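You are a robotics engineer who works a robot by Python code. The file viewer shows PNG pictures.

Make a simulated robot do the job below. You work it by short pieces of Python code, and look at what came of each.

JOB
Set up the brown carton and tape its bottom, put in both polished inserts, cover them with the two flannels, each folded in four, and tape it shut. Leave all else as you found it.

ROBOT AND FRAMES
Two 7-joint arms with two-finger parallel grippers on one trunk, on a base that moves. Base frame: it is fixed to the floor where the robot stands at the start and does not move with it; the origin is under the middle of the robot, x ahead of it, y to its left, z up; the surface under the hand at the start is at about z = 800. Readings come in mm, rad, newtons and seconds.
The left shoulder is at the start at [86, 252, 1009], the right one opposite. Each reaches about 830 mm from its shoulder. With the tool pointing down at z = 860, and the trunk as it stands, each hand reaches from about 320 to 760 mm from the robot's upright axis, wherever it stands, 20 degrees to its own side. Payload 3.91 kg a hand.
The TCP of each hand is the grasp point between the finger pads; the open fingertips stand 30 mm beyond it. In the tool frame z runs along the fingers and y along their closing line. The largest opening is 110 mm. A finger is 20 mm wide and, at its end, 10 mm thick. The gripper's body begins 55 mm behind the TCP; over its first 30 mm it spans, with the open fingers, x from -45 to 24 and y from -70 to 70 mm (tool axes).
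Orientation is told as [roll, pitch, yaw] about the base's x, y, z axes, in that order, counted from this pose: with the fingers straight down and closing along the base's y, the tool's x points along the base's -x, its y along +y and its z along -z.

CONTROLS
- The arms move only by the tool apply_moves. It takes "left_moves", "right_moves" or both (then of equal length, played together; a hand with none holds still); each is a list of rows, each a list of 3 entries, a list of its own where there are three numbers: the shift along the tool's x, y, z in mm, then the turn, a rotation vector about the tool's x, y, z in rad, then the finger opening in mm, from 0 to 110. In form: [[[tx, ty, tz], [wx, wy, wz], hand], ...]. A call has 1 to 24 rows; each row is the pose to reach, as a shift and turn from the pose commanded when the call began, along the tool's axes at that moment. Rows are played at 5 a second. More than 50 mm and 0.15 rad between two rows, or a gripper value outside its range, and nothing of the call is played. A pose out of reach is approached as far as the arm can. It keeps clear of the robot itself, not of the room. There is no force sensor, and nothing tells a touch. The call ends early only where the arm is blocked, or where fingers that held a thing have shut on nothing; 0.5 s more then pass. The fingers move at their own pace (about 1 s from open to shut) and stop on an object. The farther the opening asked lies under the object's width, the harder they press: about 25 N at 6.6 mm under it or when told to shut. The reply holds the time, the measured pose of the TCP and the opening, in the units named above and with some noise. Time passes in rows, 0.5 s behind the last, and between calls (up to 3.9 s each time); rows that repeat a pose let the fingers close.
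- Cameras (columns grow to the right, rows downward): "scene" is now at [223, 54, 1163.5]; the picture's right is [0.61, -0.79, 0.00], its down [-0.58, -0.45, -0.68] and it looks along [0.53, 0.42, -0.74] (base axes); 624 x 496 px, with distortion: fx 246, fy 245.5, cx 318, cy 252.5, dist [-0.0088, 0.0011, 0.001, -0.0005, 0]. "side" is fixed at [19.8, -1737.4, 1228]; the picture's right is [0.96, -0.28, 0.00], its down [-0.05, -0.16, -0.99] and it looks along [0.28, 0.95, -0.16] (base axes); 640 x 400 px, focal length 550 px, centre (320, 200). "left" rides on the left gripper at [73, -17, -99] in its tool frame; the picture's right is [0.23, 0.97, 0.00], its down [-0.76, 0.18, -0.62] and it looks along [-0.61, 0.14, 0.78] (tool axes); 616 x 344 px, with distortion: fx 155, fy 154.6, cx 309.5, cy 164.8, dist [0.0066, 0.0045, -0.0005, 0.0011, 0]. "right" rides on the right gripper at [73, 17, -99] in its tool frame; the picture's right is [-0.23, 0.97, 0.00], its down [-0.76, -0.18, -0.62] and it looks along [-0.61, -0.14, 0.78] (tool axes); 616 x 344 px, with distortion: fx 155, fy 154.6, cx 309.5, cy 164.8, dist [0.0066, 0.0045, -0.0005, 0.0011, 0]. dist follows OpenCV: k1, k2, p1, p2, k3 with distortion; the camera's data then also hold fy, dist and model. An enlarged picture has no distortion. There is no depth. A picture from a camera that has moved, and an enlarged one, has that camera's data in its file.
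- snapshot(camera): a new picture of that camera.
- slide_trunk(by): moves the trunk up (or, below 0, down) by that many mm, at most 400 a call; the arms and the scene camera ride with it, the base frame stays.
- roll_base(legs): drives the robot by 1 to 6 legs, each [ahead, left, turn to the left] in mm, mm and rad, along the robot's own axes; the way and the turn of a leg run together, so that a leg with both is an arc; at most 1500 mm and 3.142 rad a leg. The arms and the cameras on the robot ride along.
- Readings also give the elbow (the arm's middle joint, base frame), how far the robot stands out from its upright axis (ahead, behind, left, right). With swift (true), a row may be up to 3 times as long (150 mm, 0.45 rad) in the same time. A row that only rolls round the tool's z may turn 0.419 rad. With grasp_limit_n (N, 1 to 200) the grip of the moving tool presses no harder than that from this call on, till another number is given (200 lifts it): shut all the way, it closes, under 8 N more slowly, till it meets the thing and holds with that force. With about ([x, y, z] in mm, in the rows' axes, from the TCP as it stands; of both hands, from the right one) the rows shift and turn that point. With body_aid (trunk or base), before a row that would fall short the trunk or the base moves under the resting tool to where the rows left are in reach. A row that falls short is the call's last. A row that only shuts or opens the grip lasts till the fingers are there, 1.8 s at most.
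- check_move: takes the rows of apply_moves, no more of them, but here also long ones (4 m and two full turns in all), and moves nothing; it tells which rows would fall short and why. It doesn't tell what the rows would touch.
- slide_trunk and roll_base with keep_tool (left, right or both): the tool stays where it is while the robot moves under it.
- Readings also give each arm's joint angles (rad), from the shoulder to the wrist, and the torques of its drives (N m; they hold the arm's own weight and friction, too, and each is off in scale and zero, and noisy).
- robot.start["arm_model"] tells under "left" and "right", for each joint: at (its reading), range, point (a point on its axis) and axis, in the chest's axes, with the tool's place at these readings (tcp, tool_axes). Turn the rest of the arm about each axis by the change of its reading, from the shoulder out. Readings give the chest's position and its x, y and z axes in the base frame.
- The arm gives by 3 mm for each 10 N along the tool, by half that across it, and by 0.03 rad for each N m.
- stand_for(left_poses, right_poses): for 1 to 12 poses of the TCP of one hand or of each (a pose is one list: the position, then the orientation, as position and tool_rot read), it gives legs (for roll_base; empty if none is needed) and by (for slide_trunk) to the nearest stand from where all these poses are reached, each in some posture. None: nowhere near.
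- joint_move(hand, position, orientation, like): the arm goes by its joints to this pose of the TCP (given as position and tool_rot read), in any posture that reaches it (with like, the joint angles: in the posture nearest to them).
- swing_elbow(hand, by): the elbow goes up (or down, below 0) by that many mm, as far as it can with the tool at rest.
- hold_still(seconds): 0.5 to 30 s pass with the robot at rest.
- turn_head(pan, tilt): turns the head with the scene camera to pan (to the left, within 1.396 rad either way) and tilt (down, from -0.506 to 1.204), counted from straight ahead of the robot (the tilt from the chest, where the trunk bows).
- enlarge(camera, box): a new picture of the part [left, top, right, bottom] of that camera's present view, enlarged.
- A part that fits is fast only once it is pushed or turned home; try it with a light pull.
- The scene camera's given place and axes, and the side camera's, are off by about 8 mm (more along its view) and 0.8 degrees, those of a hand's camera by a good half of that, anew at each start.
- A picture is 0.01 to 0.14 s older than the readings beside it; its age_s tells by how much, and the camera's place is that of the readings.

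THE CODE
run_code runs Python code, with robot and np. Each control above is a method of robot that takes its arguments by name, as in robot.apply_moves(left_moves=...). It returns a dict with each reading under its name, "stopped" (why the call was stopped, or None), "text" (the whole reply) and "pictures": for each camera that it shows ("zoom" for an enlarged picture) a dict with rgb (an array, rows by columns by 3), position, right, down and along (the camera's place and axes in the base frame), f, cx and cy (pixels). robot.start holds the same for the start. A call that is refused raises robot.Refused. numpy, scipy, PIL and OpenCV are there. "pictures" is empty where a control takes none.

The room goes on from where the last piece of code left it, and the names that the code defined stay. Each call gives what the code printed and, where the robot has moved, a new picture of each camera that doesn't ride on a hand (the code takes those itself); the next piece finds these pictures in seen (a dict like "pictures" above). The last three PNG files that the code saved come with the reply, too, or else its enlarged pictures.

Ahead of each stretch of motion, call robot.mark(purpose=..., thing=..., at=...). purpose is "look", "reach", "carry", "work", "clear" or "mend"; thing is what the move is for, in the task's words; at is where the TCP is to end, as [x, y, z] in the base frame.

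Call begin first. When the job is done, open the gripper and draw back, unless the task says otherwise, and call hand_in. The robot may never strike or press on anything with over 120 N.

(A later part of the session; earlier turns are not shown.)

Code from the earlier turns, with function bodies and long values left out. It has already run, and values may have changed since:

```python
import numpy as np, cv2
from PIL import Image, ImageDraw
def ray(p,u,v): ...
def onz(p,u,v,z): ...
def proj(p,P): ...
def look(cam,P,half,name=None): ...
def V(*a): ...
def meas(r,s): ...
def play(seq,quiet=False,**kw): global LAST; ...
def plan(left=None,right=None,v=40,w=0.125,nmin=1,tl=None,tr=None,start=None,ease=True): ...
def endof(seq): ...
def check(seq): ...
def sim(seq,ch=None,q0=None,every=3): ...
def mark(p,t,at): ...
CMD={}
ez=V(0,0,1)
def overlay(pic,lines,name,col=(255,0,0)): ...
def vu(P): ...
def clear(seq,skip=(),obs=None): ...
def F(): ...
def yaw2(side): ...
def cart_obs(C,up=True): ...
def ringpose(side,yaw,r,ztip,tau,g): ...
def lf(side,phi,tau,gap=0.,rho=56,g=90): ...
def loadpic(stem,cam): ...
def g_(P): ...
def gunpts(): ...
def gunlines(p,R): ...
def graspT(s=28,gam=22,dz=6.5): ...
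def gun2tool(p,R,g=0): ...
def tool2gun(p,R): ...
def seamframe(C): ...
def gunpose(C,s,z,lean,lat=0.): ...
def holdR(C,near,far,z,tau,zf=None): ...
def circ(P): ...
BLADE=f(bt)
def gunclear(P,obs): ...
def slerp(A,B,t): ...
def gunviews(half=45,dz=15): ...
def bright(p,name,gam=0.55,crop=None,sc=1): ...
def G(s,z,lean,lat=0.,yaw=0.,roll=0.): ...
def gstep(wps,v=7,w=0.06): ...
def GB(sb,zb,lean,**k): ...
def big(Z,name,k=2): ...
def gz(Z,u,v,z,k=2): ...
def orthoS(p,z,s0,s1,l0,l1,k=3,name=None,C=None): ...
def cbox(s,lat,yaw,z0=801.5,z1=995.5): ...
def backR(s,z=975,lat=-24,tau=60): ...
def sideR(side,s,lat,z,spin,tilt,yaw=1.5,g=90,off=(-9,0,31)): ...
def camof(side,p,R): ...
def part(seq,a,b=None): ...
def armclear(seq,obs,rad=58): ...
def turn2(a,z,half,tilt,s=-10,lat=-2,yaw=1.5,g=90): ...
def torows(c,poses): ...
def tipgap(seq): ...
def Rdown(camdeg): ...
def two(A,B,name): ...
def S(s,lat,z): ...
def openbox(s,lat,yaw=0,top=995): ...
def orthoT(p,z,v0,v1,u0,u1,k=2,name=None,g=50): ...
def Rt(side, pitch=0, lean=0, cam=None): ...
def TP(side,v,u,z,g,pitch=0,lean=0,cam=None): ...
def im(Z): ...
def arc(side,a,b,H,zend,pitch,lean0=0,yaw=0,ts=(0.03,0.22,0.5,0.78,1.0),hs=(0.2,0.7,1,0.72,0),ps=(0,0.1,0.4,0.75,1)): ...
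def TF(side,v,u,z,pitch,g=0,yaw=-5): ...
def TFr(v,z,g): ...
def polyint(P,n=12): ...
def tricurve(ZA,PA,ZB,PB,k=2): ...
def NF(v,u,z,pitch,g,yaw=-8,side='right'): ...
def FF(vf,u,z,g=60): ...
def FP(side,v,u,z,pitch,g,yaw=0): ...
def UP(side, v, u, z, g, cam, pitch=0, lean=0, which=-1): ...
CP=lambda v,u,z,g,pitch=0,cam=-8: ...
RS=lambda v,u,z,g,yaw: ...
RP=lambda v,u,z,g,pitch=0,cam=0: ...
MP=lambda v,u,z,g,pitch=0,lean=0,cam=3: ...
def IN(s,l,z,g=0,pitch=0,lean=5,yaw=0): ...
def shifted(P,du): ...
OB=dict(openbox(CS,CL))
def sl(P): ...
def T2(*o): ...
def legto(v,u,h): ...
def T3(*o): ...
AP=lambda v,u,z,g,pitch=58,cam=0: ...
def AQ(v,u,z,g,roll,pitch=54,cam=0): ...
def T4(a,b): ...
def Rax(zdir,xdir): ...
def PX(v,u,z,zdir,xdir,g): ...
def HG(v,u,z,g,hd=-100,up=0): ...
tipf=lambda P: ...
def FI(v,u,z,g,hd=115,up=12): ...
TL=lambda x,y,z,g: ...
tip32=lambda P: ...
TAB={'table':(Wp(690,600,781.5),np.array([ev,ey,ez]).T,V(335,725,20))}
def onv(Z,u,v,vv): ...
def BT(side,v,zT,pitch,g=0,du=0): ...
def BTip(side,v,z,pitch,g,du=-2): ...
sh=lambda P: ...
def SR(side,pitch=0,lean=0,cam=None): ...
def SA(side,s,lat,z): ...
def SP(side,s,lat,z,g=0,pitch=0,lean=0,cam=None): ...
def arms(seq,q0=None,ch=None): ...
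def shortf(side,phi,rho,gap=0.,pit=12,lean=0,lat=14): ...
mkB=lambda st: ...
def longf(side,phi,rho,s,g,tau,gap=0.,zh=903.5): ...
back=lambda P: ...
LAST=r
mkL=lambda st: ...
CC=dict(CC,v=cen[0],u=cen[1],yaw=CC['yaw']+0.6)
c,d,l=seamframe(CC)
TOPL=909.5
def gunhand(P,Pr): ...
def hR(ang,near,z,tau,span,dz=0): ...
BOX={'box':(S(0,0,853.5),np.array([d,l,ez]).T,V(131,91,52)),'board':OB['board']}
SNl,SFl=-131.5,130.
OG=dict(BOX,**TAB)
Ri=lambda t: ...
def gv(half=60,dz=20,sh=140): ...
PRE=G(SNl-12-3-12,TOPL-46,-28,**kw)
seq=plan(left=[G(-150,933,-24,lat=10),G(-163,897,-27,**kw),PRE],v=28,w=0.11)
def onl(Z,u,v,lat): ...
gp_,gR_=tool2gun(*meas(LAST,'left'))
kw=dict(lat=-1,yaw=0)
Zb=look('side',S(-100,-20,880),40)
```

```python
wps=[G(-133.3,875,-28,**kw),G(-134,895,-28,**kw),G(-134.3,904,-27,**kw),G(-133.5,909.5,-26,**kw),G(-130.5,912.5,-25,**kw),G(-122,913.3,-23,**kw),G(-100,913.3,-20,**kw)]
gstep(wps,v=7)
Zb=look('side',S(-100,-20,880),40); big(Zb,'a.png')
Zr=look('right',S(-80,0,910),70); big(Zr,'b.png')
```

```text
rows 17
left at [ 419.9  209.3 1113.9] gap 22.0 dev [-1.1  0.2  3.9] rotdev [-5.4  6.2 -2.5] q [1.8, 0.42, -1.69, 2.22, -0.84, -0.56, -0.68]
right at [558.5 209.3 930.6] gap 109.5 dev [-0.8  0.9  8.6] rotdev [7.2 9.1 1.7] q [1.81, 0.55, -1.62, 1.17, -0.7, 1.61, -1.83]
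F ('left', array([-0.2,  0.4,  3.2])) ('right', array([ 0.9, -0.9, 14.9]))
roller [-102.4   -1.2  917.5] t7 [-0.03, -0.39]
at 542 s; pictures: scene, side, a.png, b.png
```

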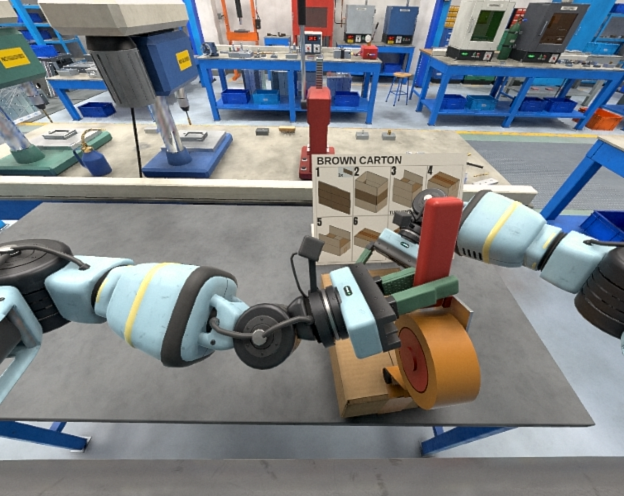

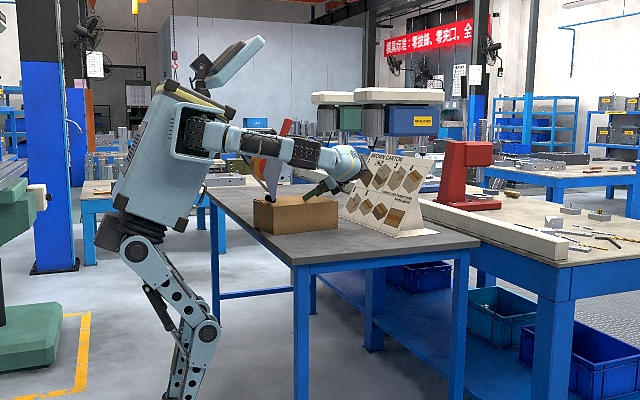

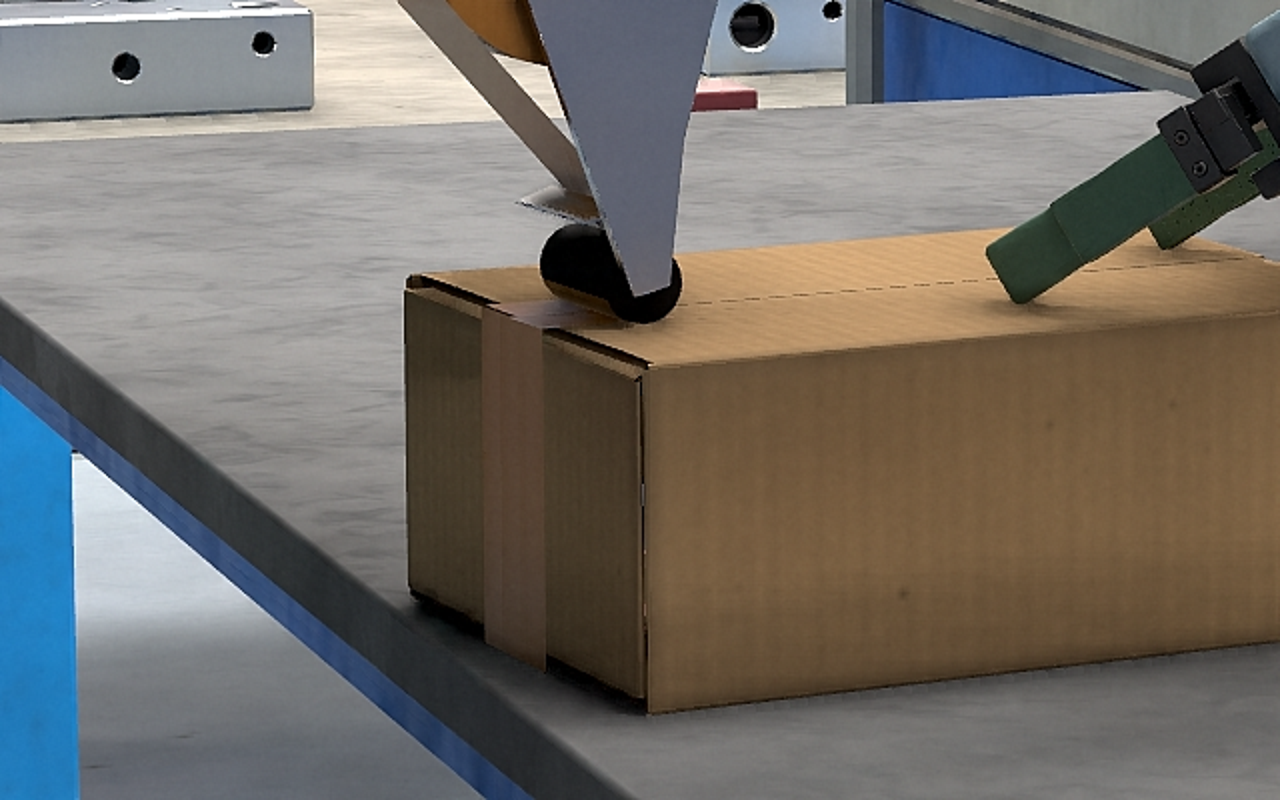

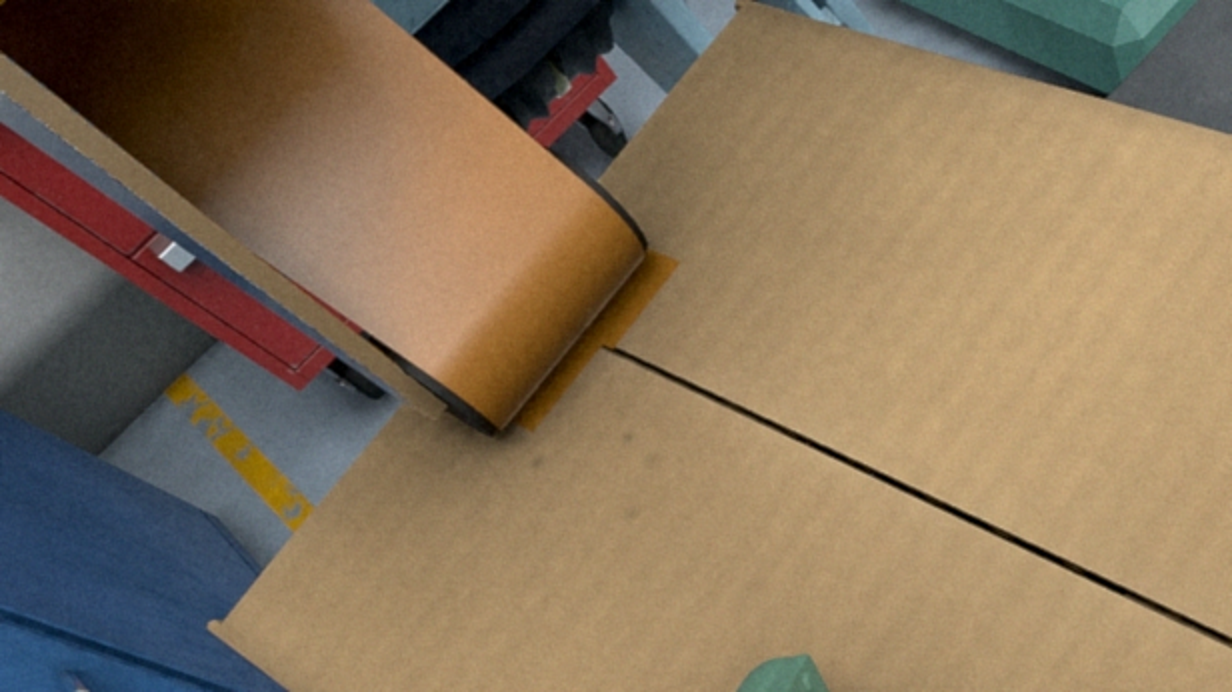

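```python
H=CMD['right']
for s_ in(-40,-25,-15): print(s_,gunhand(G(s_,913.3,-20,**kw),H))
s1=plan(left=[G(-22,913.3,-20,**kw)],v=12); s1['right']=[H]*len(s1['left'])
W=[hR(36,(14,-51),899.5,56,118,9),hR(22,(14,-55),900,56,108,10),hR(6,(14,-60),900,55,96,7),hR(0,(14,-62),899.5,54,92,0)]
s2=plan(right=W,v=16,w=0.11,start=endof(s1)); s2['left']=[s1['left'][-1]]*len(s2['right'])
print([min(gunhand(s1['left'][-1],p).values()) for p in s2['right']])
print([min(gunhand(G(s_,913.3,le,**kw),W[-1]).values()) for s_,le in((0,-18),(30,-15),(60,-12),(100,-8),(130,0))])
r=play(s1); F()
Zr=look('right',S(-20,0,910),90); big(Zr,'b.png')
Zb=look('side',S(-20,-20,900),110); big(Zb,'a.png')
```

```text
-40 {'roller': 36, 'roll': 80, 'blade': 69, 'handle': 76, 'lefthand': 68}
-25 {'roller': 24, 'roll': 68, 'blade': 56, 'handle': 62, 'lefthand': 56}
-15 {'roller': 19, 'roll': 59, 'blade': 47, 'handle': 54, 'lefthand': 50}
[23, 24, 25, 25, 26, 28, 30, 30]
[24, 24, 37, 24, 25]
rows 8
left at [ 495.8  227.6 1114.5] gap 22.0 dev [-1.   0.1  4.5] rotdev [-9.1  9.6 -1.6] q [1.66, 0.45, -1.48, 2.0, -1.12, -0.26, -0.42]
right at [558.4 209.3 930.6] gap 109.5 dev [-0.9  0.9  8.6] rotdev [7.2 9.1 1.7] q [1.81, 0.55, -1.62, 1.17, -0.7, 1.61, -1.83]
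F ('left', array([-0.1, -1.6,  5.6])) ('right', array([ 0.3, -1.4, 15.9]))
at 544 s; pictures: scene, side, b.png, a.png
```

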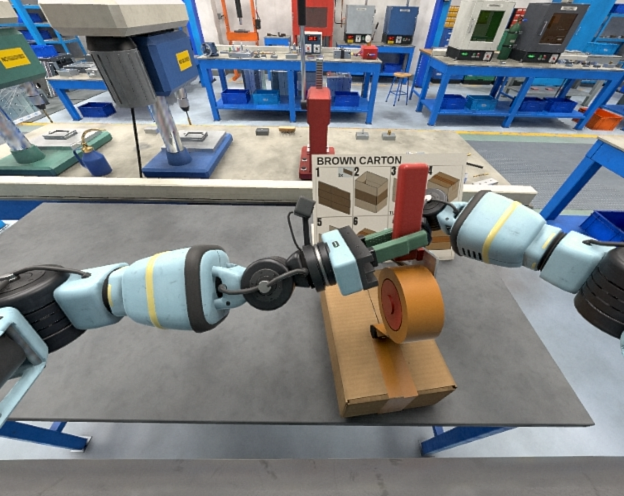

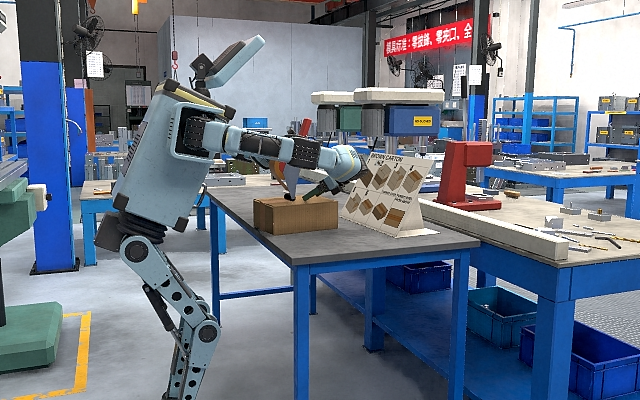

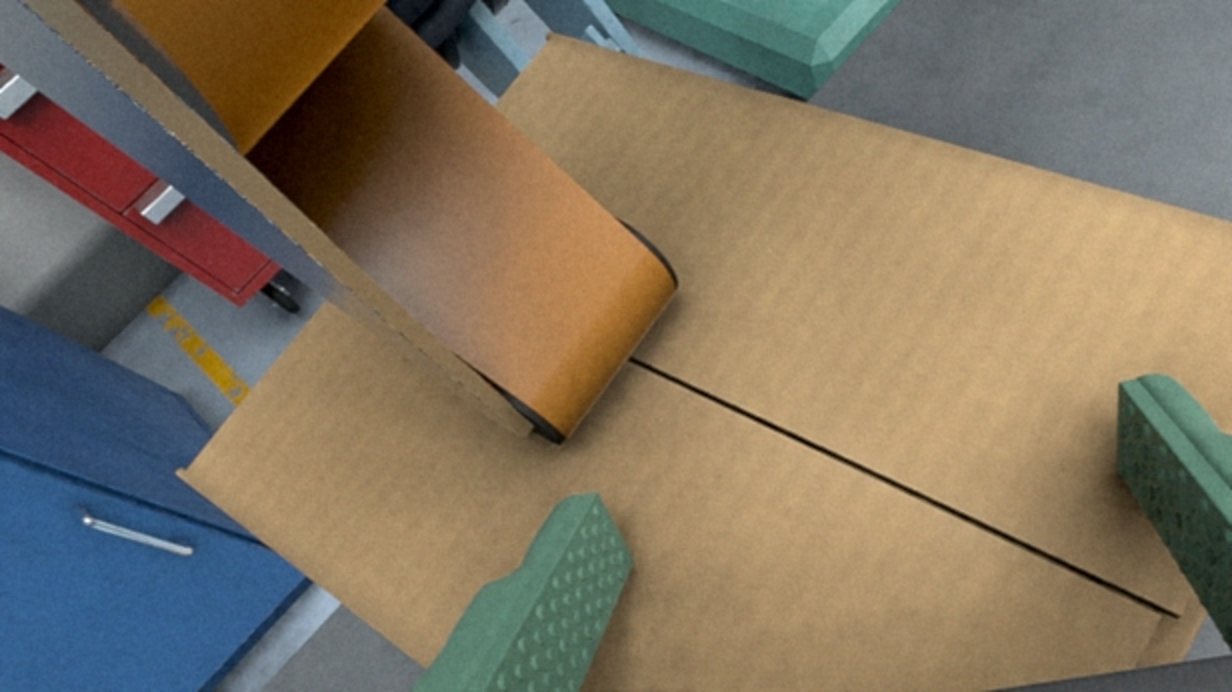

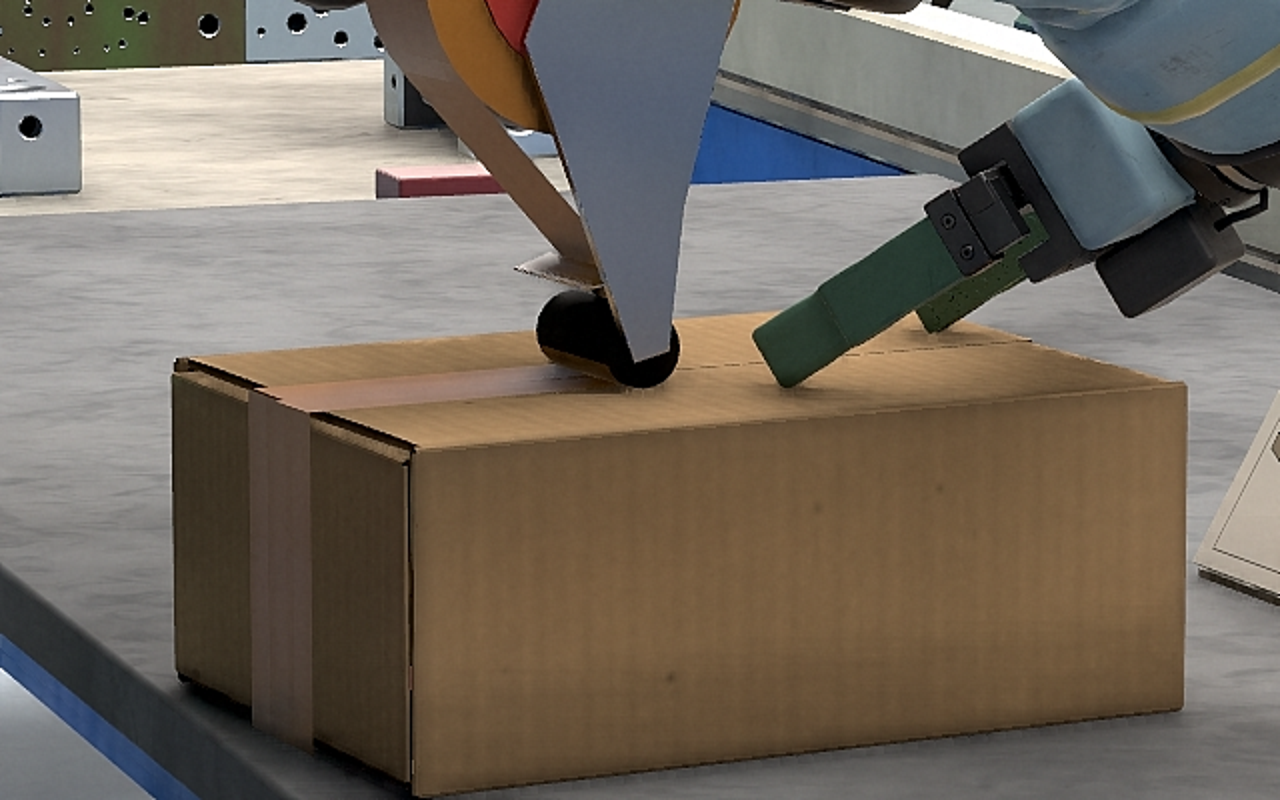

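```python
mark('work','long top flaps',W[-1][0])
r=play(s2); F()
Zr=look('right',S(20,0,910),130); big(Zr,'b.png')
Zb=look('side',S(0,-20,900),110); big(Zb,'a.png')
```

```text
rows 8
left at [ 495.9  227.8 1114.6] gap 22.0 dev [-0.9  0.3  4.6] rotdev [-7.5  8.4 -1.6] q [1.66, 0.45, -1.48, 2.0, -1.12, -0.25, -0.42]
right at [557.2 155.9 931.6] gap 83.5 dev [-1.2  1.8  6.6] rotdev [10.2  2.5  5.4] q [1.79, 0.98, -1.62, 1.65, -0.74, 1.0, -1.43]
F ('left', array([-1.4,  1.5,  4.9])) ('right', array([ 0.2, -2.1, 12.9]))
at 546 s; pictures: scene, side, b.png, a.png
```

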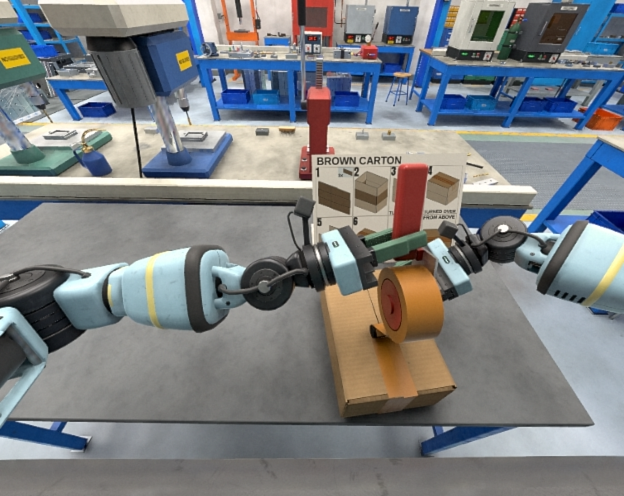

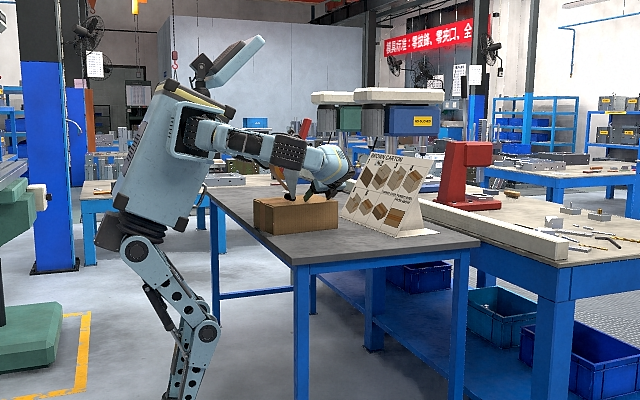

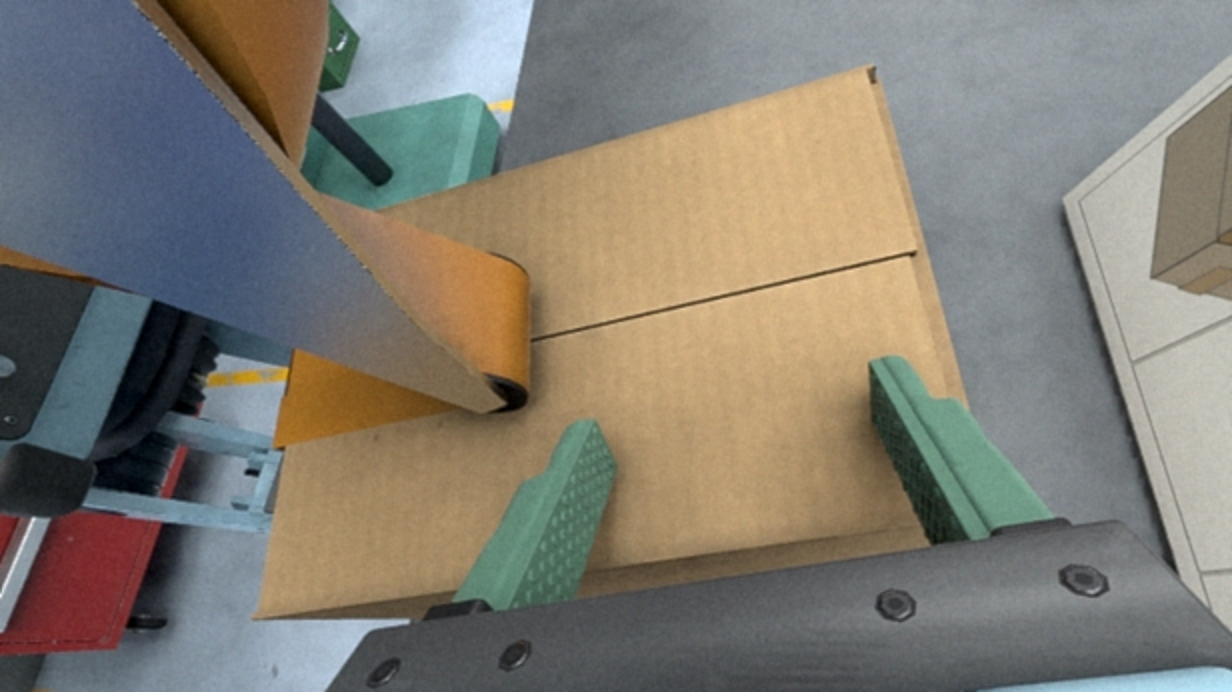

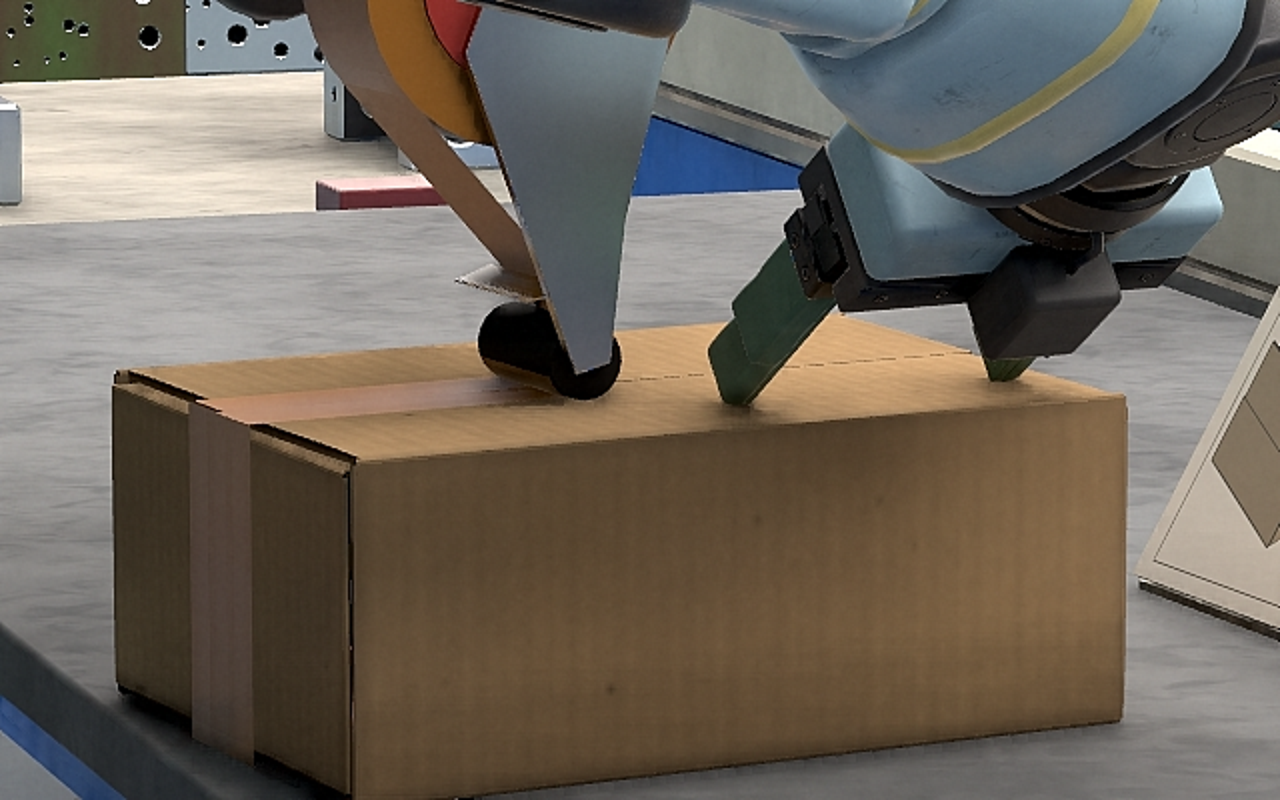

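```python
print('seam',np.round(sl(onz(Zr,533/2,340/2,906)),1),np.round(sl(onz(Zr,914/2,253/2,906)),1),'far wall',np.round(sl(onz(Zr,926/2,250/2,902)),1),np.round(sl(onz(Zr,958/2,385/2,902)),1),np.round(sl(onz(Zr,878/2,72/2,902)),1))
mark('work','tape on the top seam',G(116,914,-6,**kw)[0])
gstep([G(40,913.8,-15,**kw),G(116,914,-6,**kw)],v=14)
Zr=look('right',S(60,0,910),130); big(Zr,'b.png')
Zb=look('side',S(80,-20,900),110); big(Zb,'a.png')
Zs=look('scene',S(30,0,900),170); big(Zs,'c.png')
```

```text
seam [-12.9  -2.  906. ] [129.9  -2.7 906. ] far wall [135.5   0.6 902. ] [133.  -52.3 902. ] [137.7  89.8 902. ]
rows 15
left at [ 675.5  271.6 1099. ] gap 22.0 dev [-0.4  0.3  3.7] rotdev [-5.  14.2 -2.9] q [1.36, 0.12, -0.76, 1.3, -1.04, 0.55, -0.62]
right at [557.2 155.7 931.5] gap 83.5 dev [-1.2  1.6  6.5] rotdev [10.5  1.4  4.8] q [1.79, 0.98, -1.62, 1.66, -0.74, 1.0, -1.43]
F ('left', array([-1.5,  1.6,  2.9])) ('right', array([-0.2, -2.3, 12.7]))
roller [113.   -0.6 919. ] t7 [-0.14, -0.54]
at 550 s; pictures: scene, side, b.png, a.png, c.png
```

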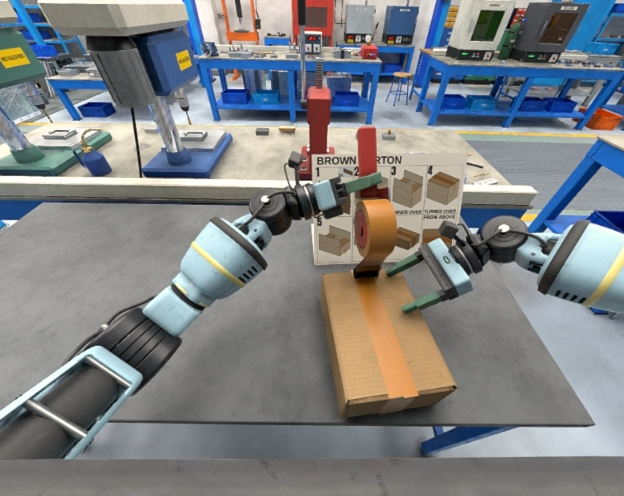

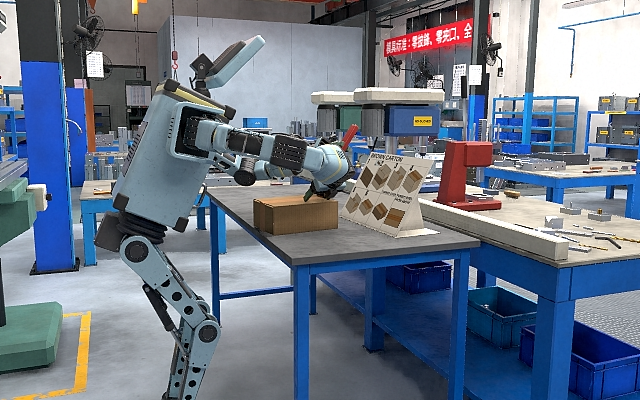

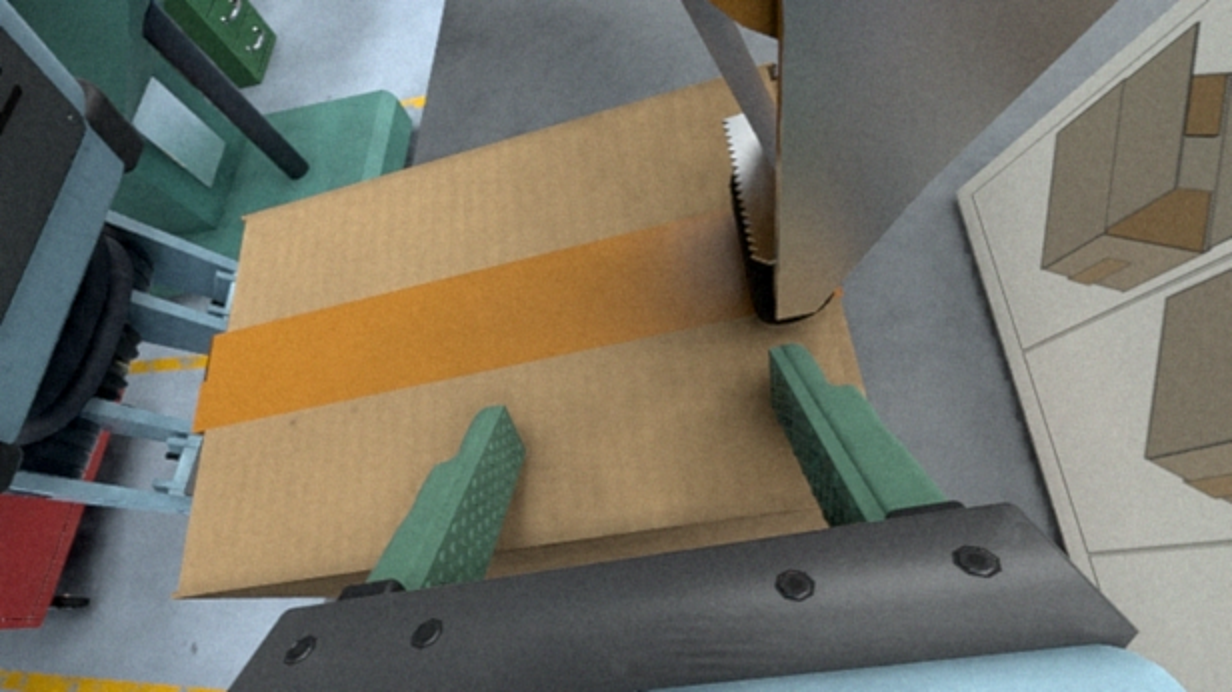

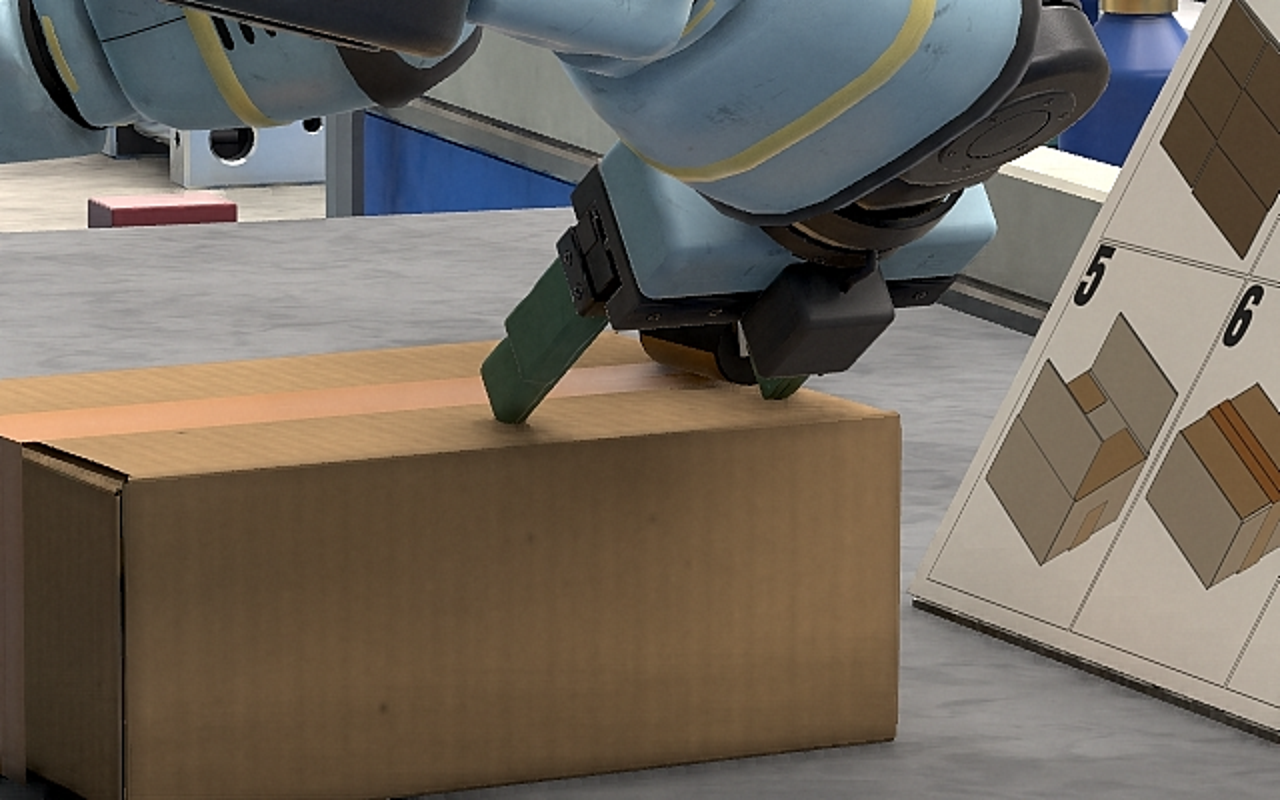

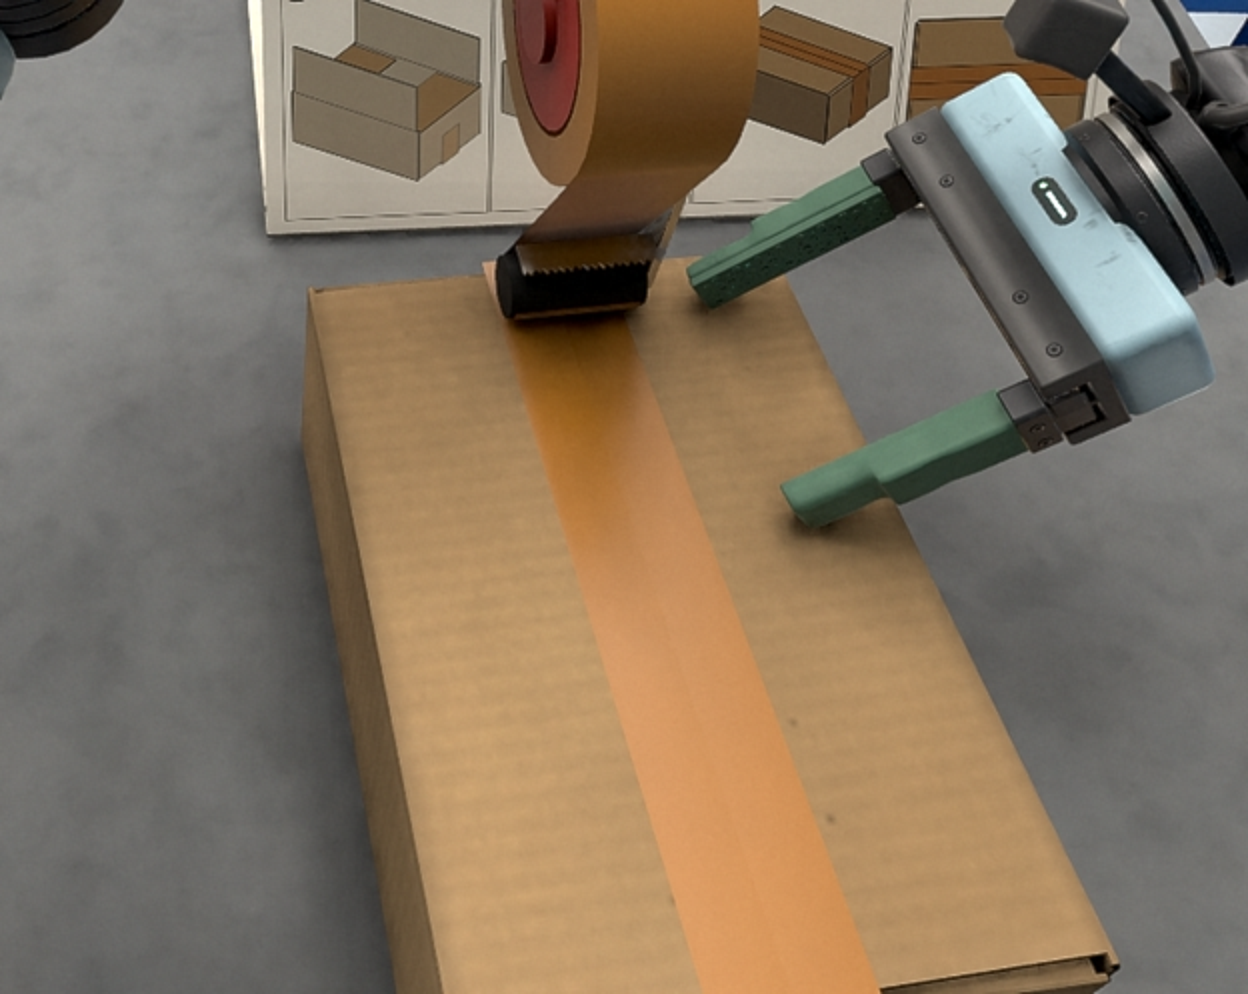

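```python
print('near edge',[np.round(sl(onz(Zr,a/2,b/2,z)),1) for a,b,z in((176,598,903),(243,217,903),(195,432,905),(213,335,905))])
NW=-128.5
BOX['box']=(S(3,0,853.5),np.array([d,l,ez]).T,V(131.5,91,52.5)); OG=dict(BOX,**TAB)
for s_ in(-135,-137,-139):
    print(s_); clear({'right':[backR(s_,886,-8,60)]},obs=OG)
H=CMD['right']
W=[[H[0]+ez*22,H[1],82],holdR(CC,(-70,-45),(22,-42),934,57,940),holdR(CC,(-146,-18),(-54,-14),918,60,946),backR(-146,892,-9,60),backR(-138.5,886,-8,60)]
seq=plan(right=W,v=26,w=0.11); seq['left']=[CMD['left']]*len(seq['right'])
clear({'right':seq['right'][1:]},obs=OG); armclear({'right':seq['right']},OG,58); arms(seq); sim({'right':seq['right']},every=20); check({'right':seq['right']})
print([min(gunhand(CMD['left'],p).values()) for p in seq['right'][:5]])
```

```text
near edge [array([-128.3,  -93. ,  903. ]), array([-125.8,   93.3,  903. ]), array([-129.9,  -24. ,  905. ]), array([-129.2,   23.8,  905. ])]
-135
right {'box/f': (2, 0), 'box/body': (10, 0)}
-137
right {'box/f': (4, 0), 'box/body': (10, 0)}
-139
right {'box/f': (6, 0), 'box/body': (10, 0)}
right {'box/f': (5, 9), 'box/body': (10, 9)}
right arm {'box': (36, 10)}
arm-arm (111, 0, 'hand', 'hand')
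right 0 p [558. 154. 939.] err 0 0.00 [1.78, 0.99, -1.58, 1.66, -0.77, 1.02, -1.39] elbow [ 361. -188. 1110.] wrist [ 595.    5. 1051.]
right 10 p [391. 167. 926.] err 0 0.00 [1.26, 1.34, -1.31, 2.31, -0.93, 0.56, -1.71] elbow [ 247. -256. 1091.] wrist [ 405.   -4. 1009.]
right 11 every row is in reach
[24, 23, 33, 52, 65]
at 550 s; pictures: scene, side
```

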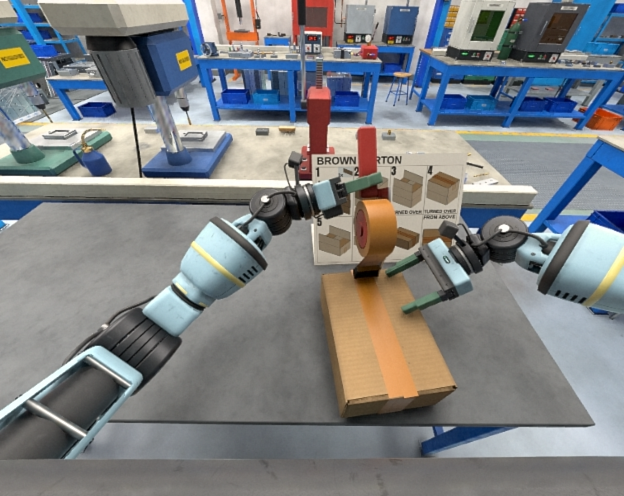

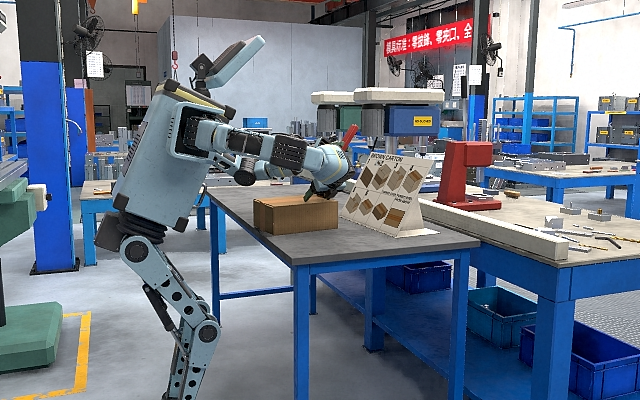

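```python
W[-1]=backR(-135.5,886,-8,60)
seq=plan(right=W,v=26,w=0.11); seq['left']=[CMD['left']]*len(seq['right'])
mark('reach','carton, near wall',W[-1][0])
r=play(seq); F()
gp_,gR_=tool2gun(*meas(LAST,'left')); print(np.round(sl(gp_),1))
Zb=look('side',S(120,-20,900),40); overlay(Zb,gunlines(gp_,gR_)[:2]+[gunlines(gp_,gR_)[4]]+[[S(134.5,-91,801.5),S(134.5,-91,906),S(134.5,91,906)]],'a.png'); Image.open('a.png').resize((1280,800),Image.BICUBIC).save('a.png')
Zr=look('right',S(-125,0,895),50); big(Zr,'b.png')
Zs=look('scene',S(-125,0,895),60); big(Zs,'c.png')
```

```text
rows 11
left at [ 676.1  271.2 1099.2] gap 22.0 dev [ 0.2 -0.1  3.9] rotdev [-5.6 11.1 -3.1] q [1.35, 0.12, -0.76, 1.3, -1.04, 0.55, -0.62]
right at [391.2 168.8 926.3] gap 89.8 dev [-2.2  1.1  0.5] rotdev [-0.3  2.   0.6] q [1.6, 1.34, -1.69, 2.31, -0.82, 0.49, -1.8]
F ('left', array([-0.5,  0.5,  3.8])) ('right', array([-2.3, -5.5,  3.7]))
[114.   -1.4 919. ]
at 552 s; pictures: scene, side, a.png, b.png, c.png
```

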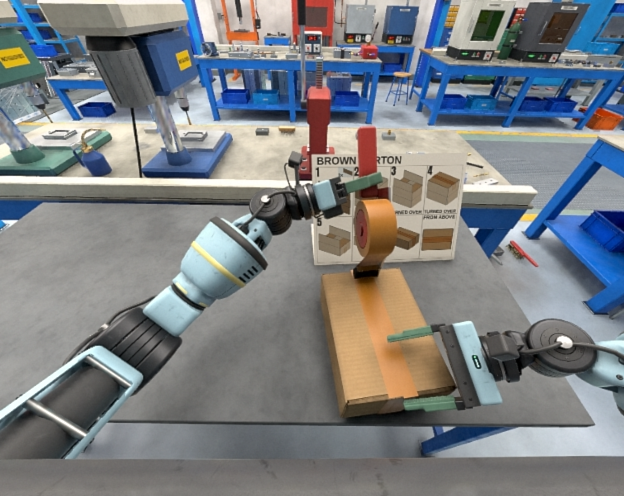

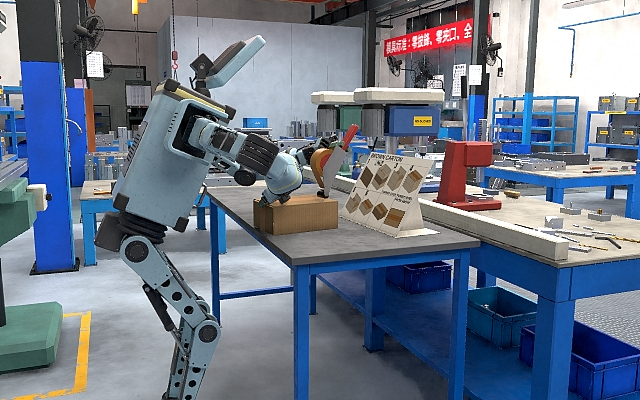

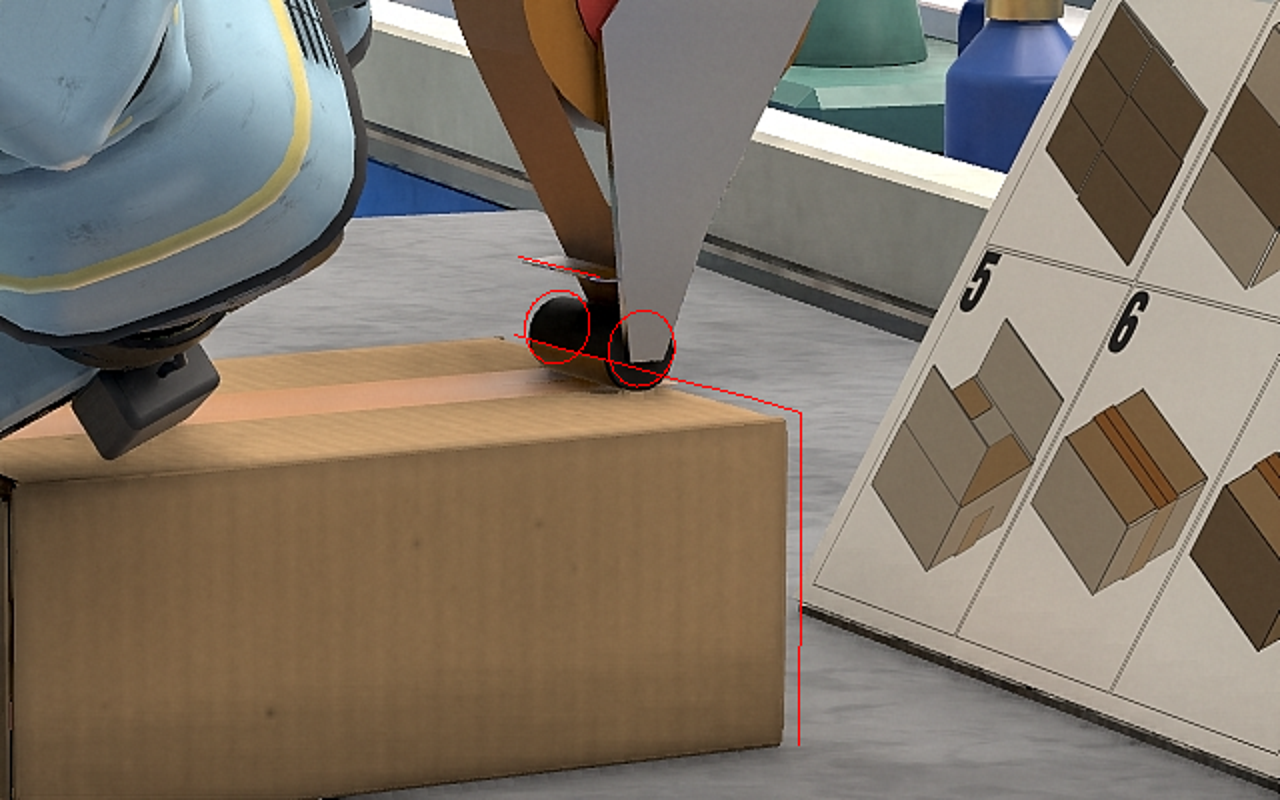

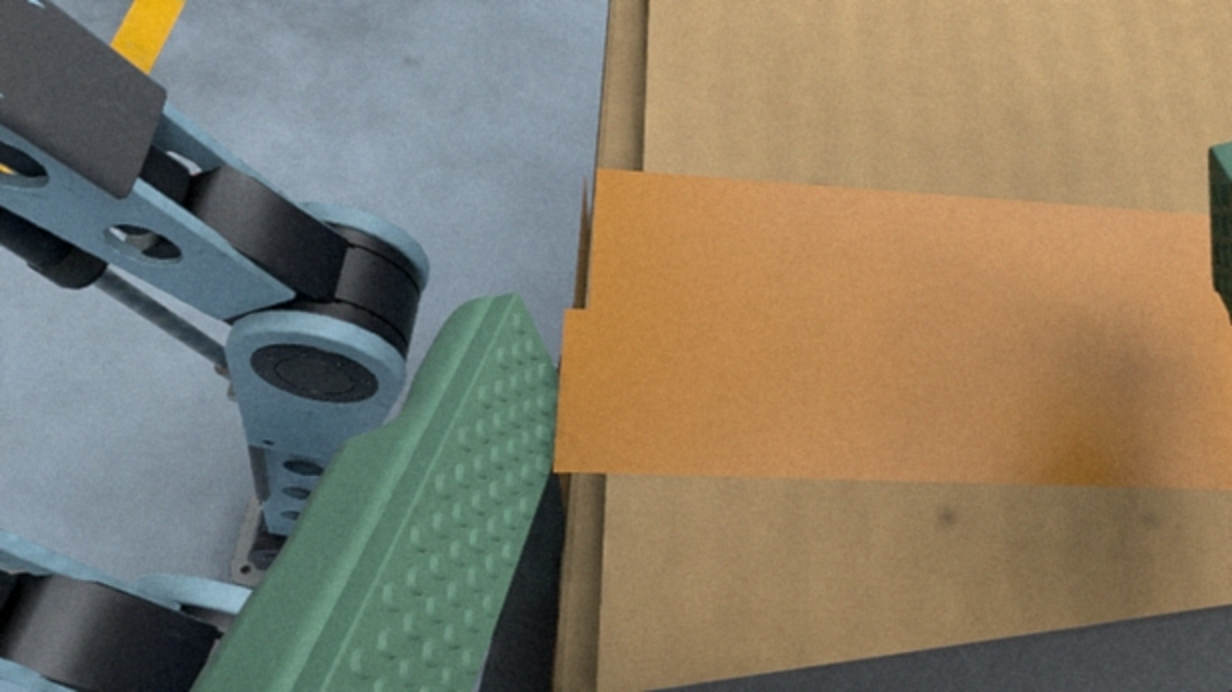

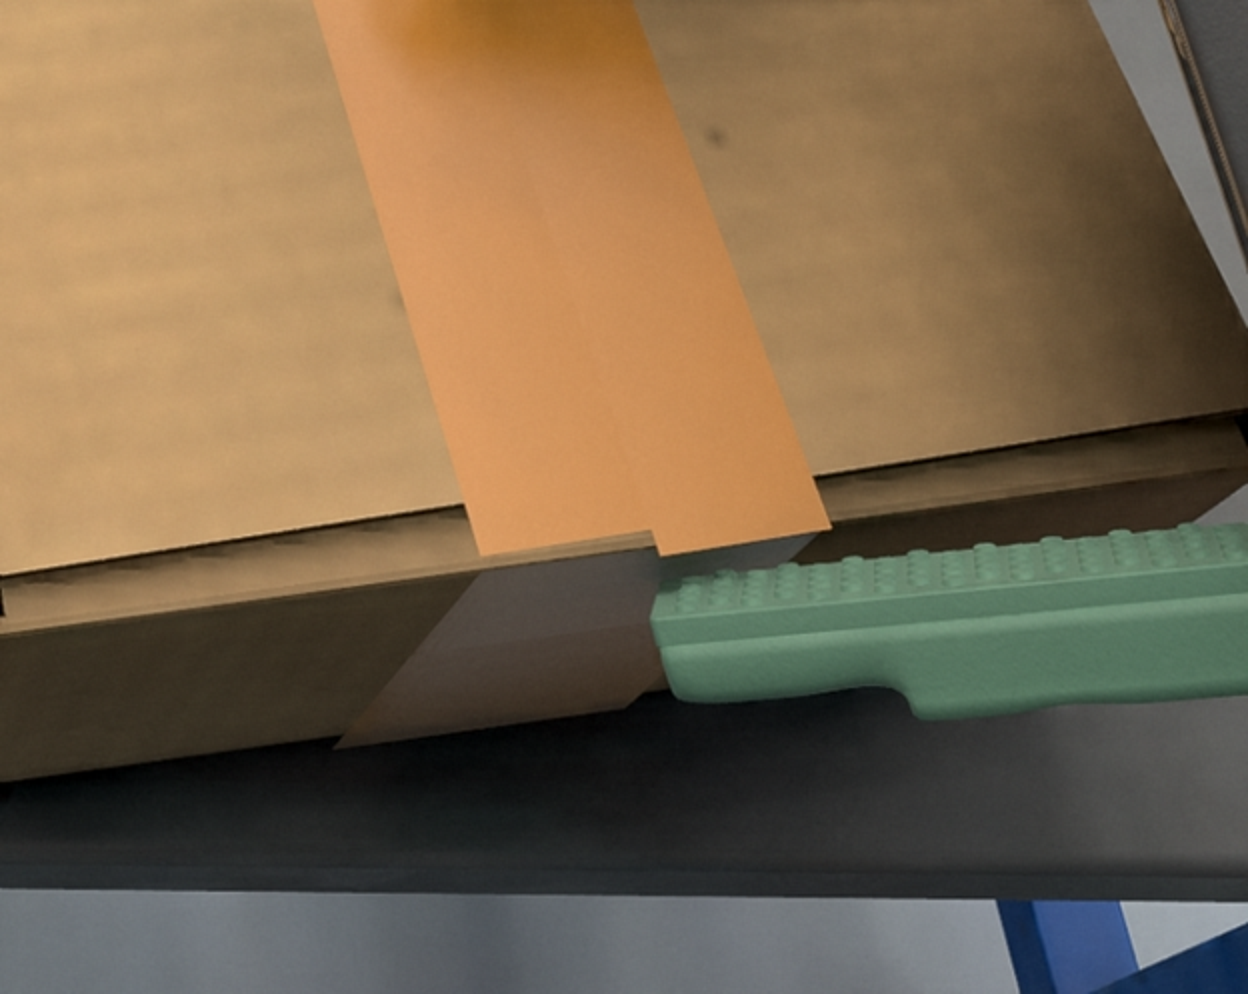

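```python
wps=[G(125,915,-2,**kw),G(135,917,3,**kw),G(144,910,7,**kw),G(145,899,9,**kw),G(140,893,9,**kw),G(135,891,9,**kw)]
full=plan(left=wps+[G(135,852,9,**kw),GB(122,875,-1.5,**kw)],v=7,w=0.06)
gunclear(full['left'],{'board':OB['board'],**TAB}); clear(full,obs={'board':OB['board']}); check(full)
mark('work','tape on the far wall',G(135,852,9,**kw)[0])
gstep(wps,v=8,w=0.07)
def farview(z=880):
    gp_,gR_=tool2gun(*meas(LAST,'left'))
    Zb=look('side',S(120,-20,z),40); big(Zb,'a.png'); 
    a=gp_+gR_@BLADE; print('blade',np.round(sl(a),1),'lean',round(float(np.degrees(np.arctan2(gR_[:,0]@d,gR_[2,0]))),1),'axis',np.round([gR_[:,2]@d,gR_[2,2]],3).tolist())
    Zs=look('scene',S(60,0,900),170); big(Zs,'b.png'); return Zb,Zs
Zb,Zs=farview()
```

```text
gun {'table/roller': (32.9, 23)}
left {'board/body': (27, 20)}
left 27 every row is in reach
rows 15
left at [ 742.7  288.  1055.4] gap 22.0 dev [ 5.6  1.8 11.5] rotdev [ -3.3 -11.9  13.8] q [1.43, 0.0, -0.68, 0.89, -0.92, 0.7, -0.66]
right at [391.1 168.7 926.1] gap 90.2 dev [-2.3  1.   0.3] rotdev [-1.3  9.2  2.9] q [1.6, 1.34, -1.69, 2.31, -0.82, 0.5, -1.8]
F ('left', array([13.8,  1.2, 12.6])) ('right', array([-5.2, -5.1,  5.7]))
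roller [142.6  -3.3 901.2] t7 [3.03, 0.25]
blade [133.7  -3.2 927.9] lean 8.4 axis [-0.014, -0.006]
at 555 s; pictures: scene, side, a.png, b.png
```

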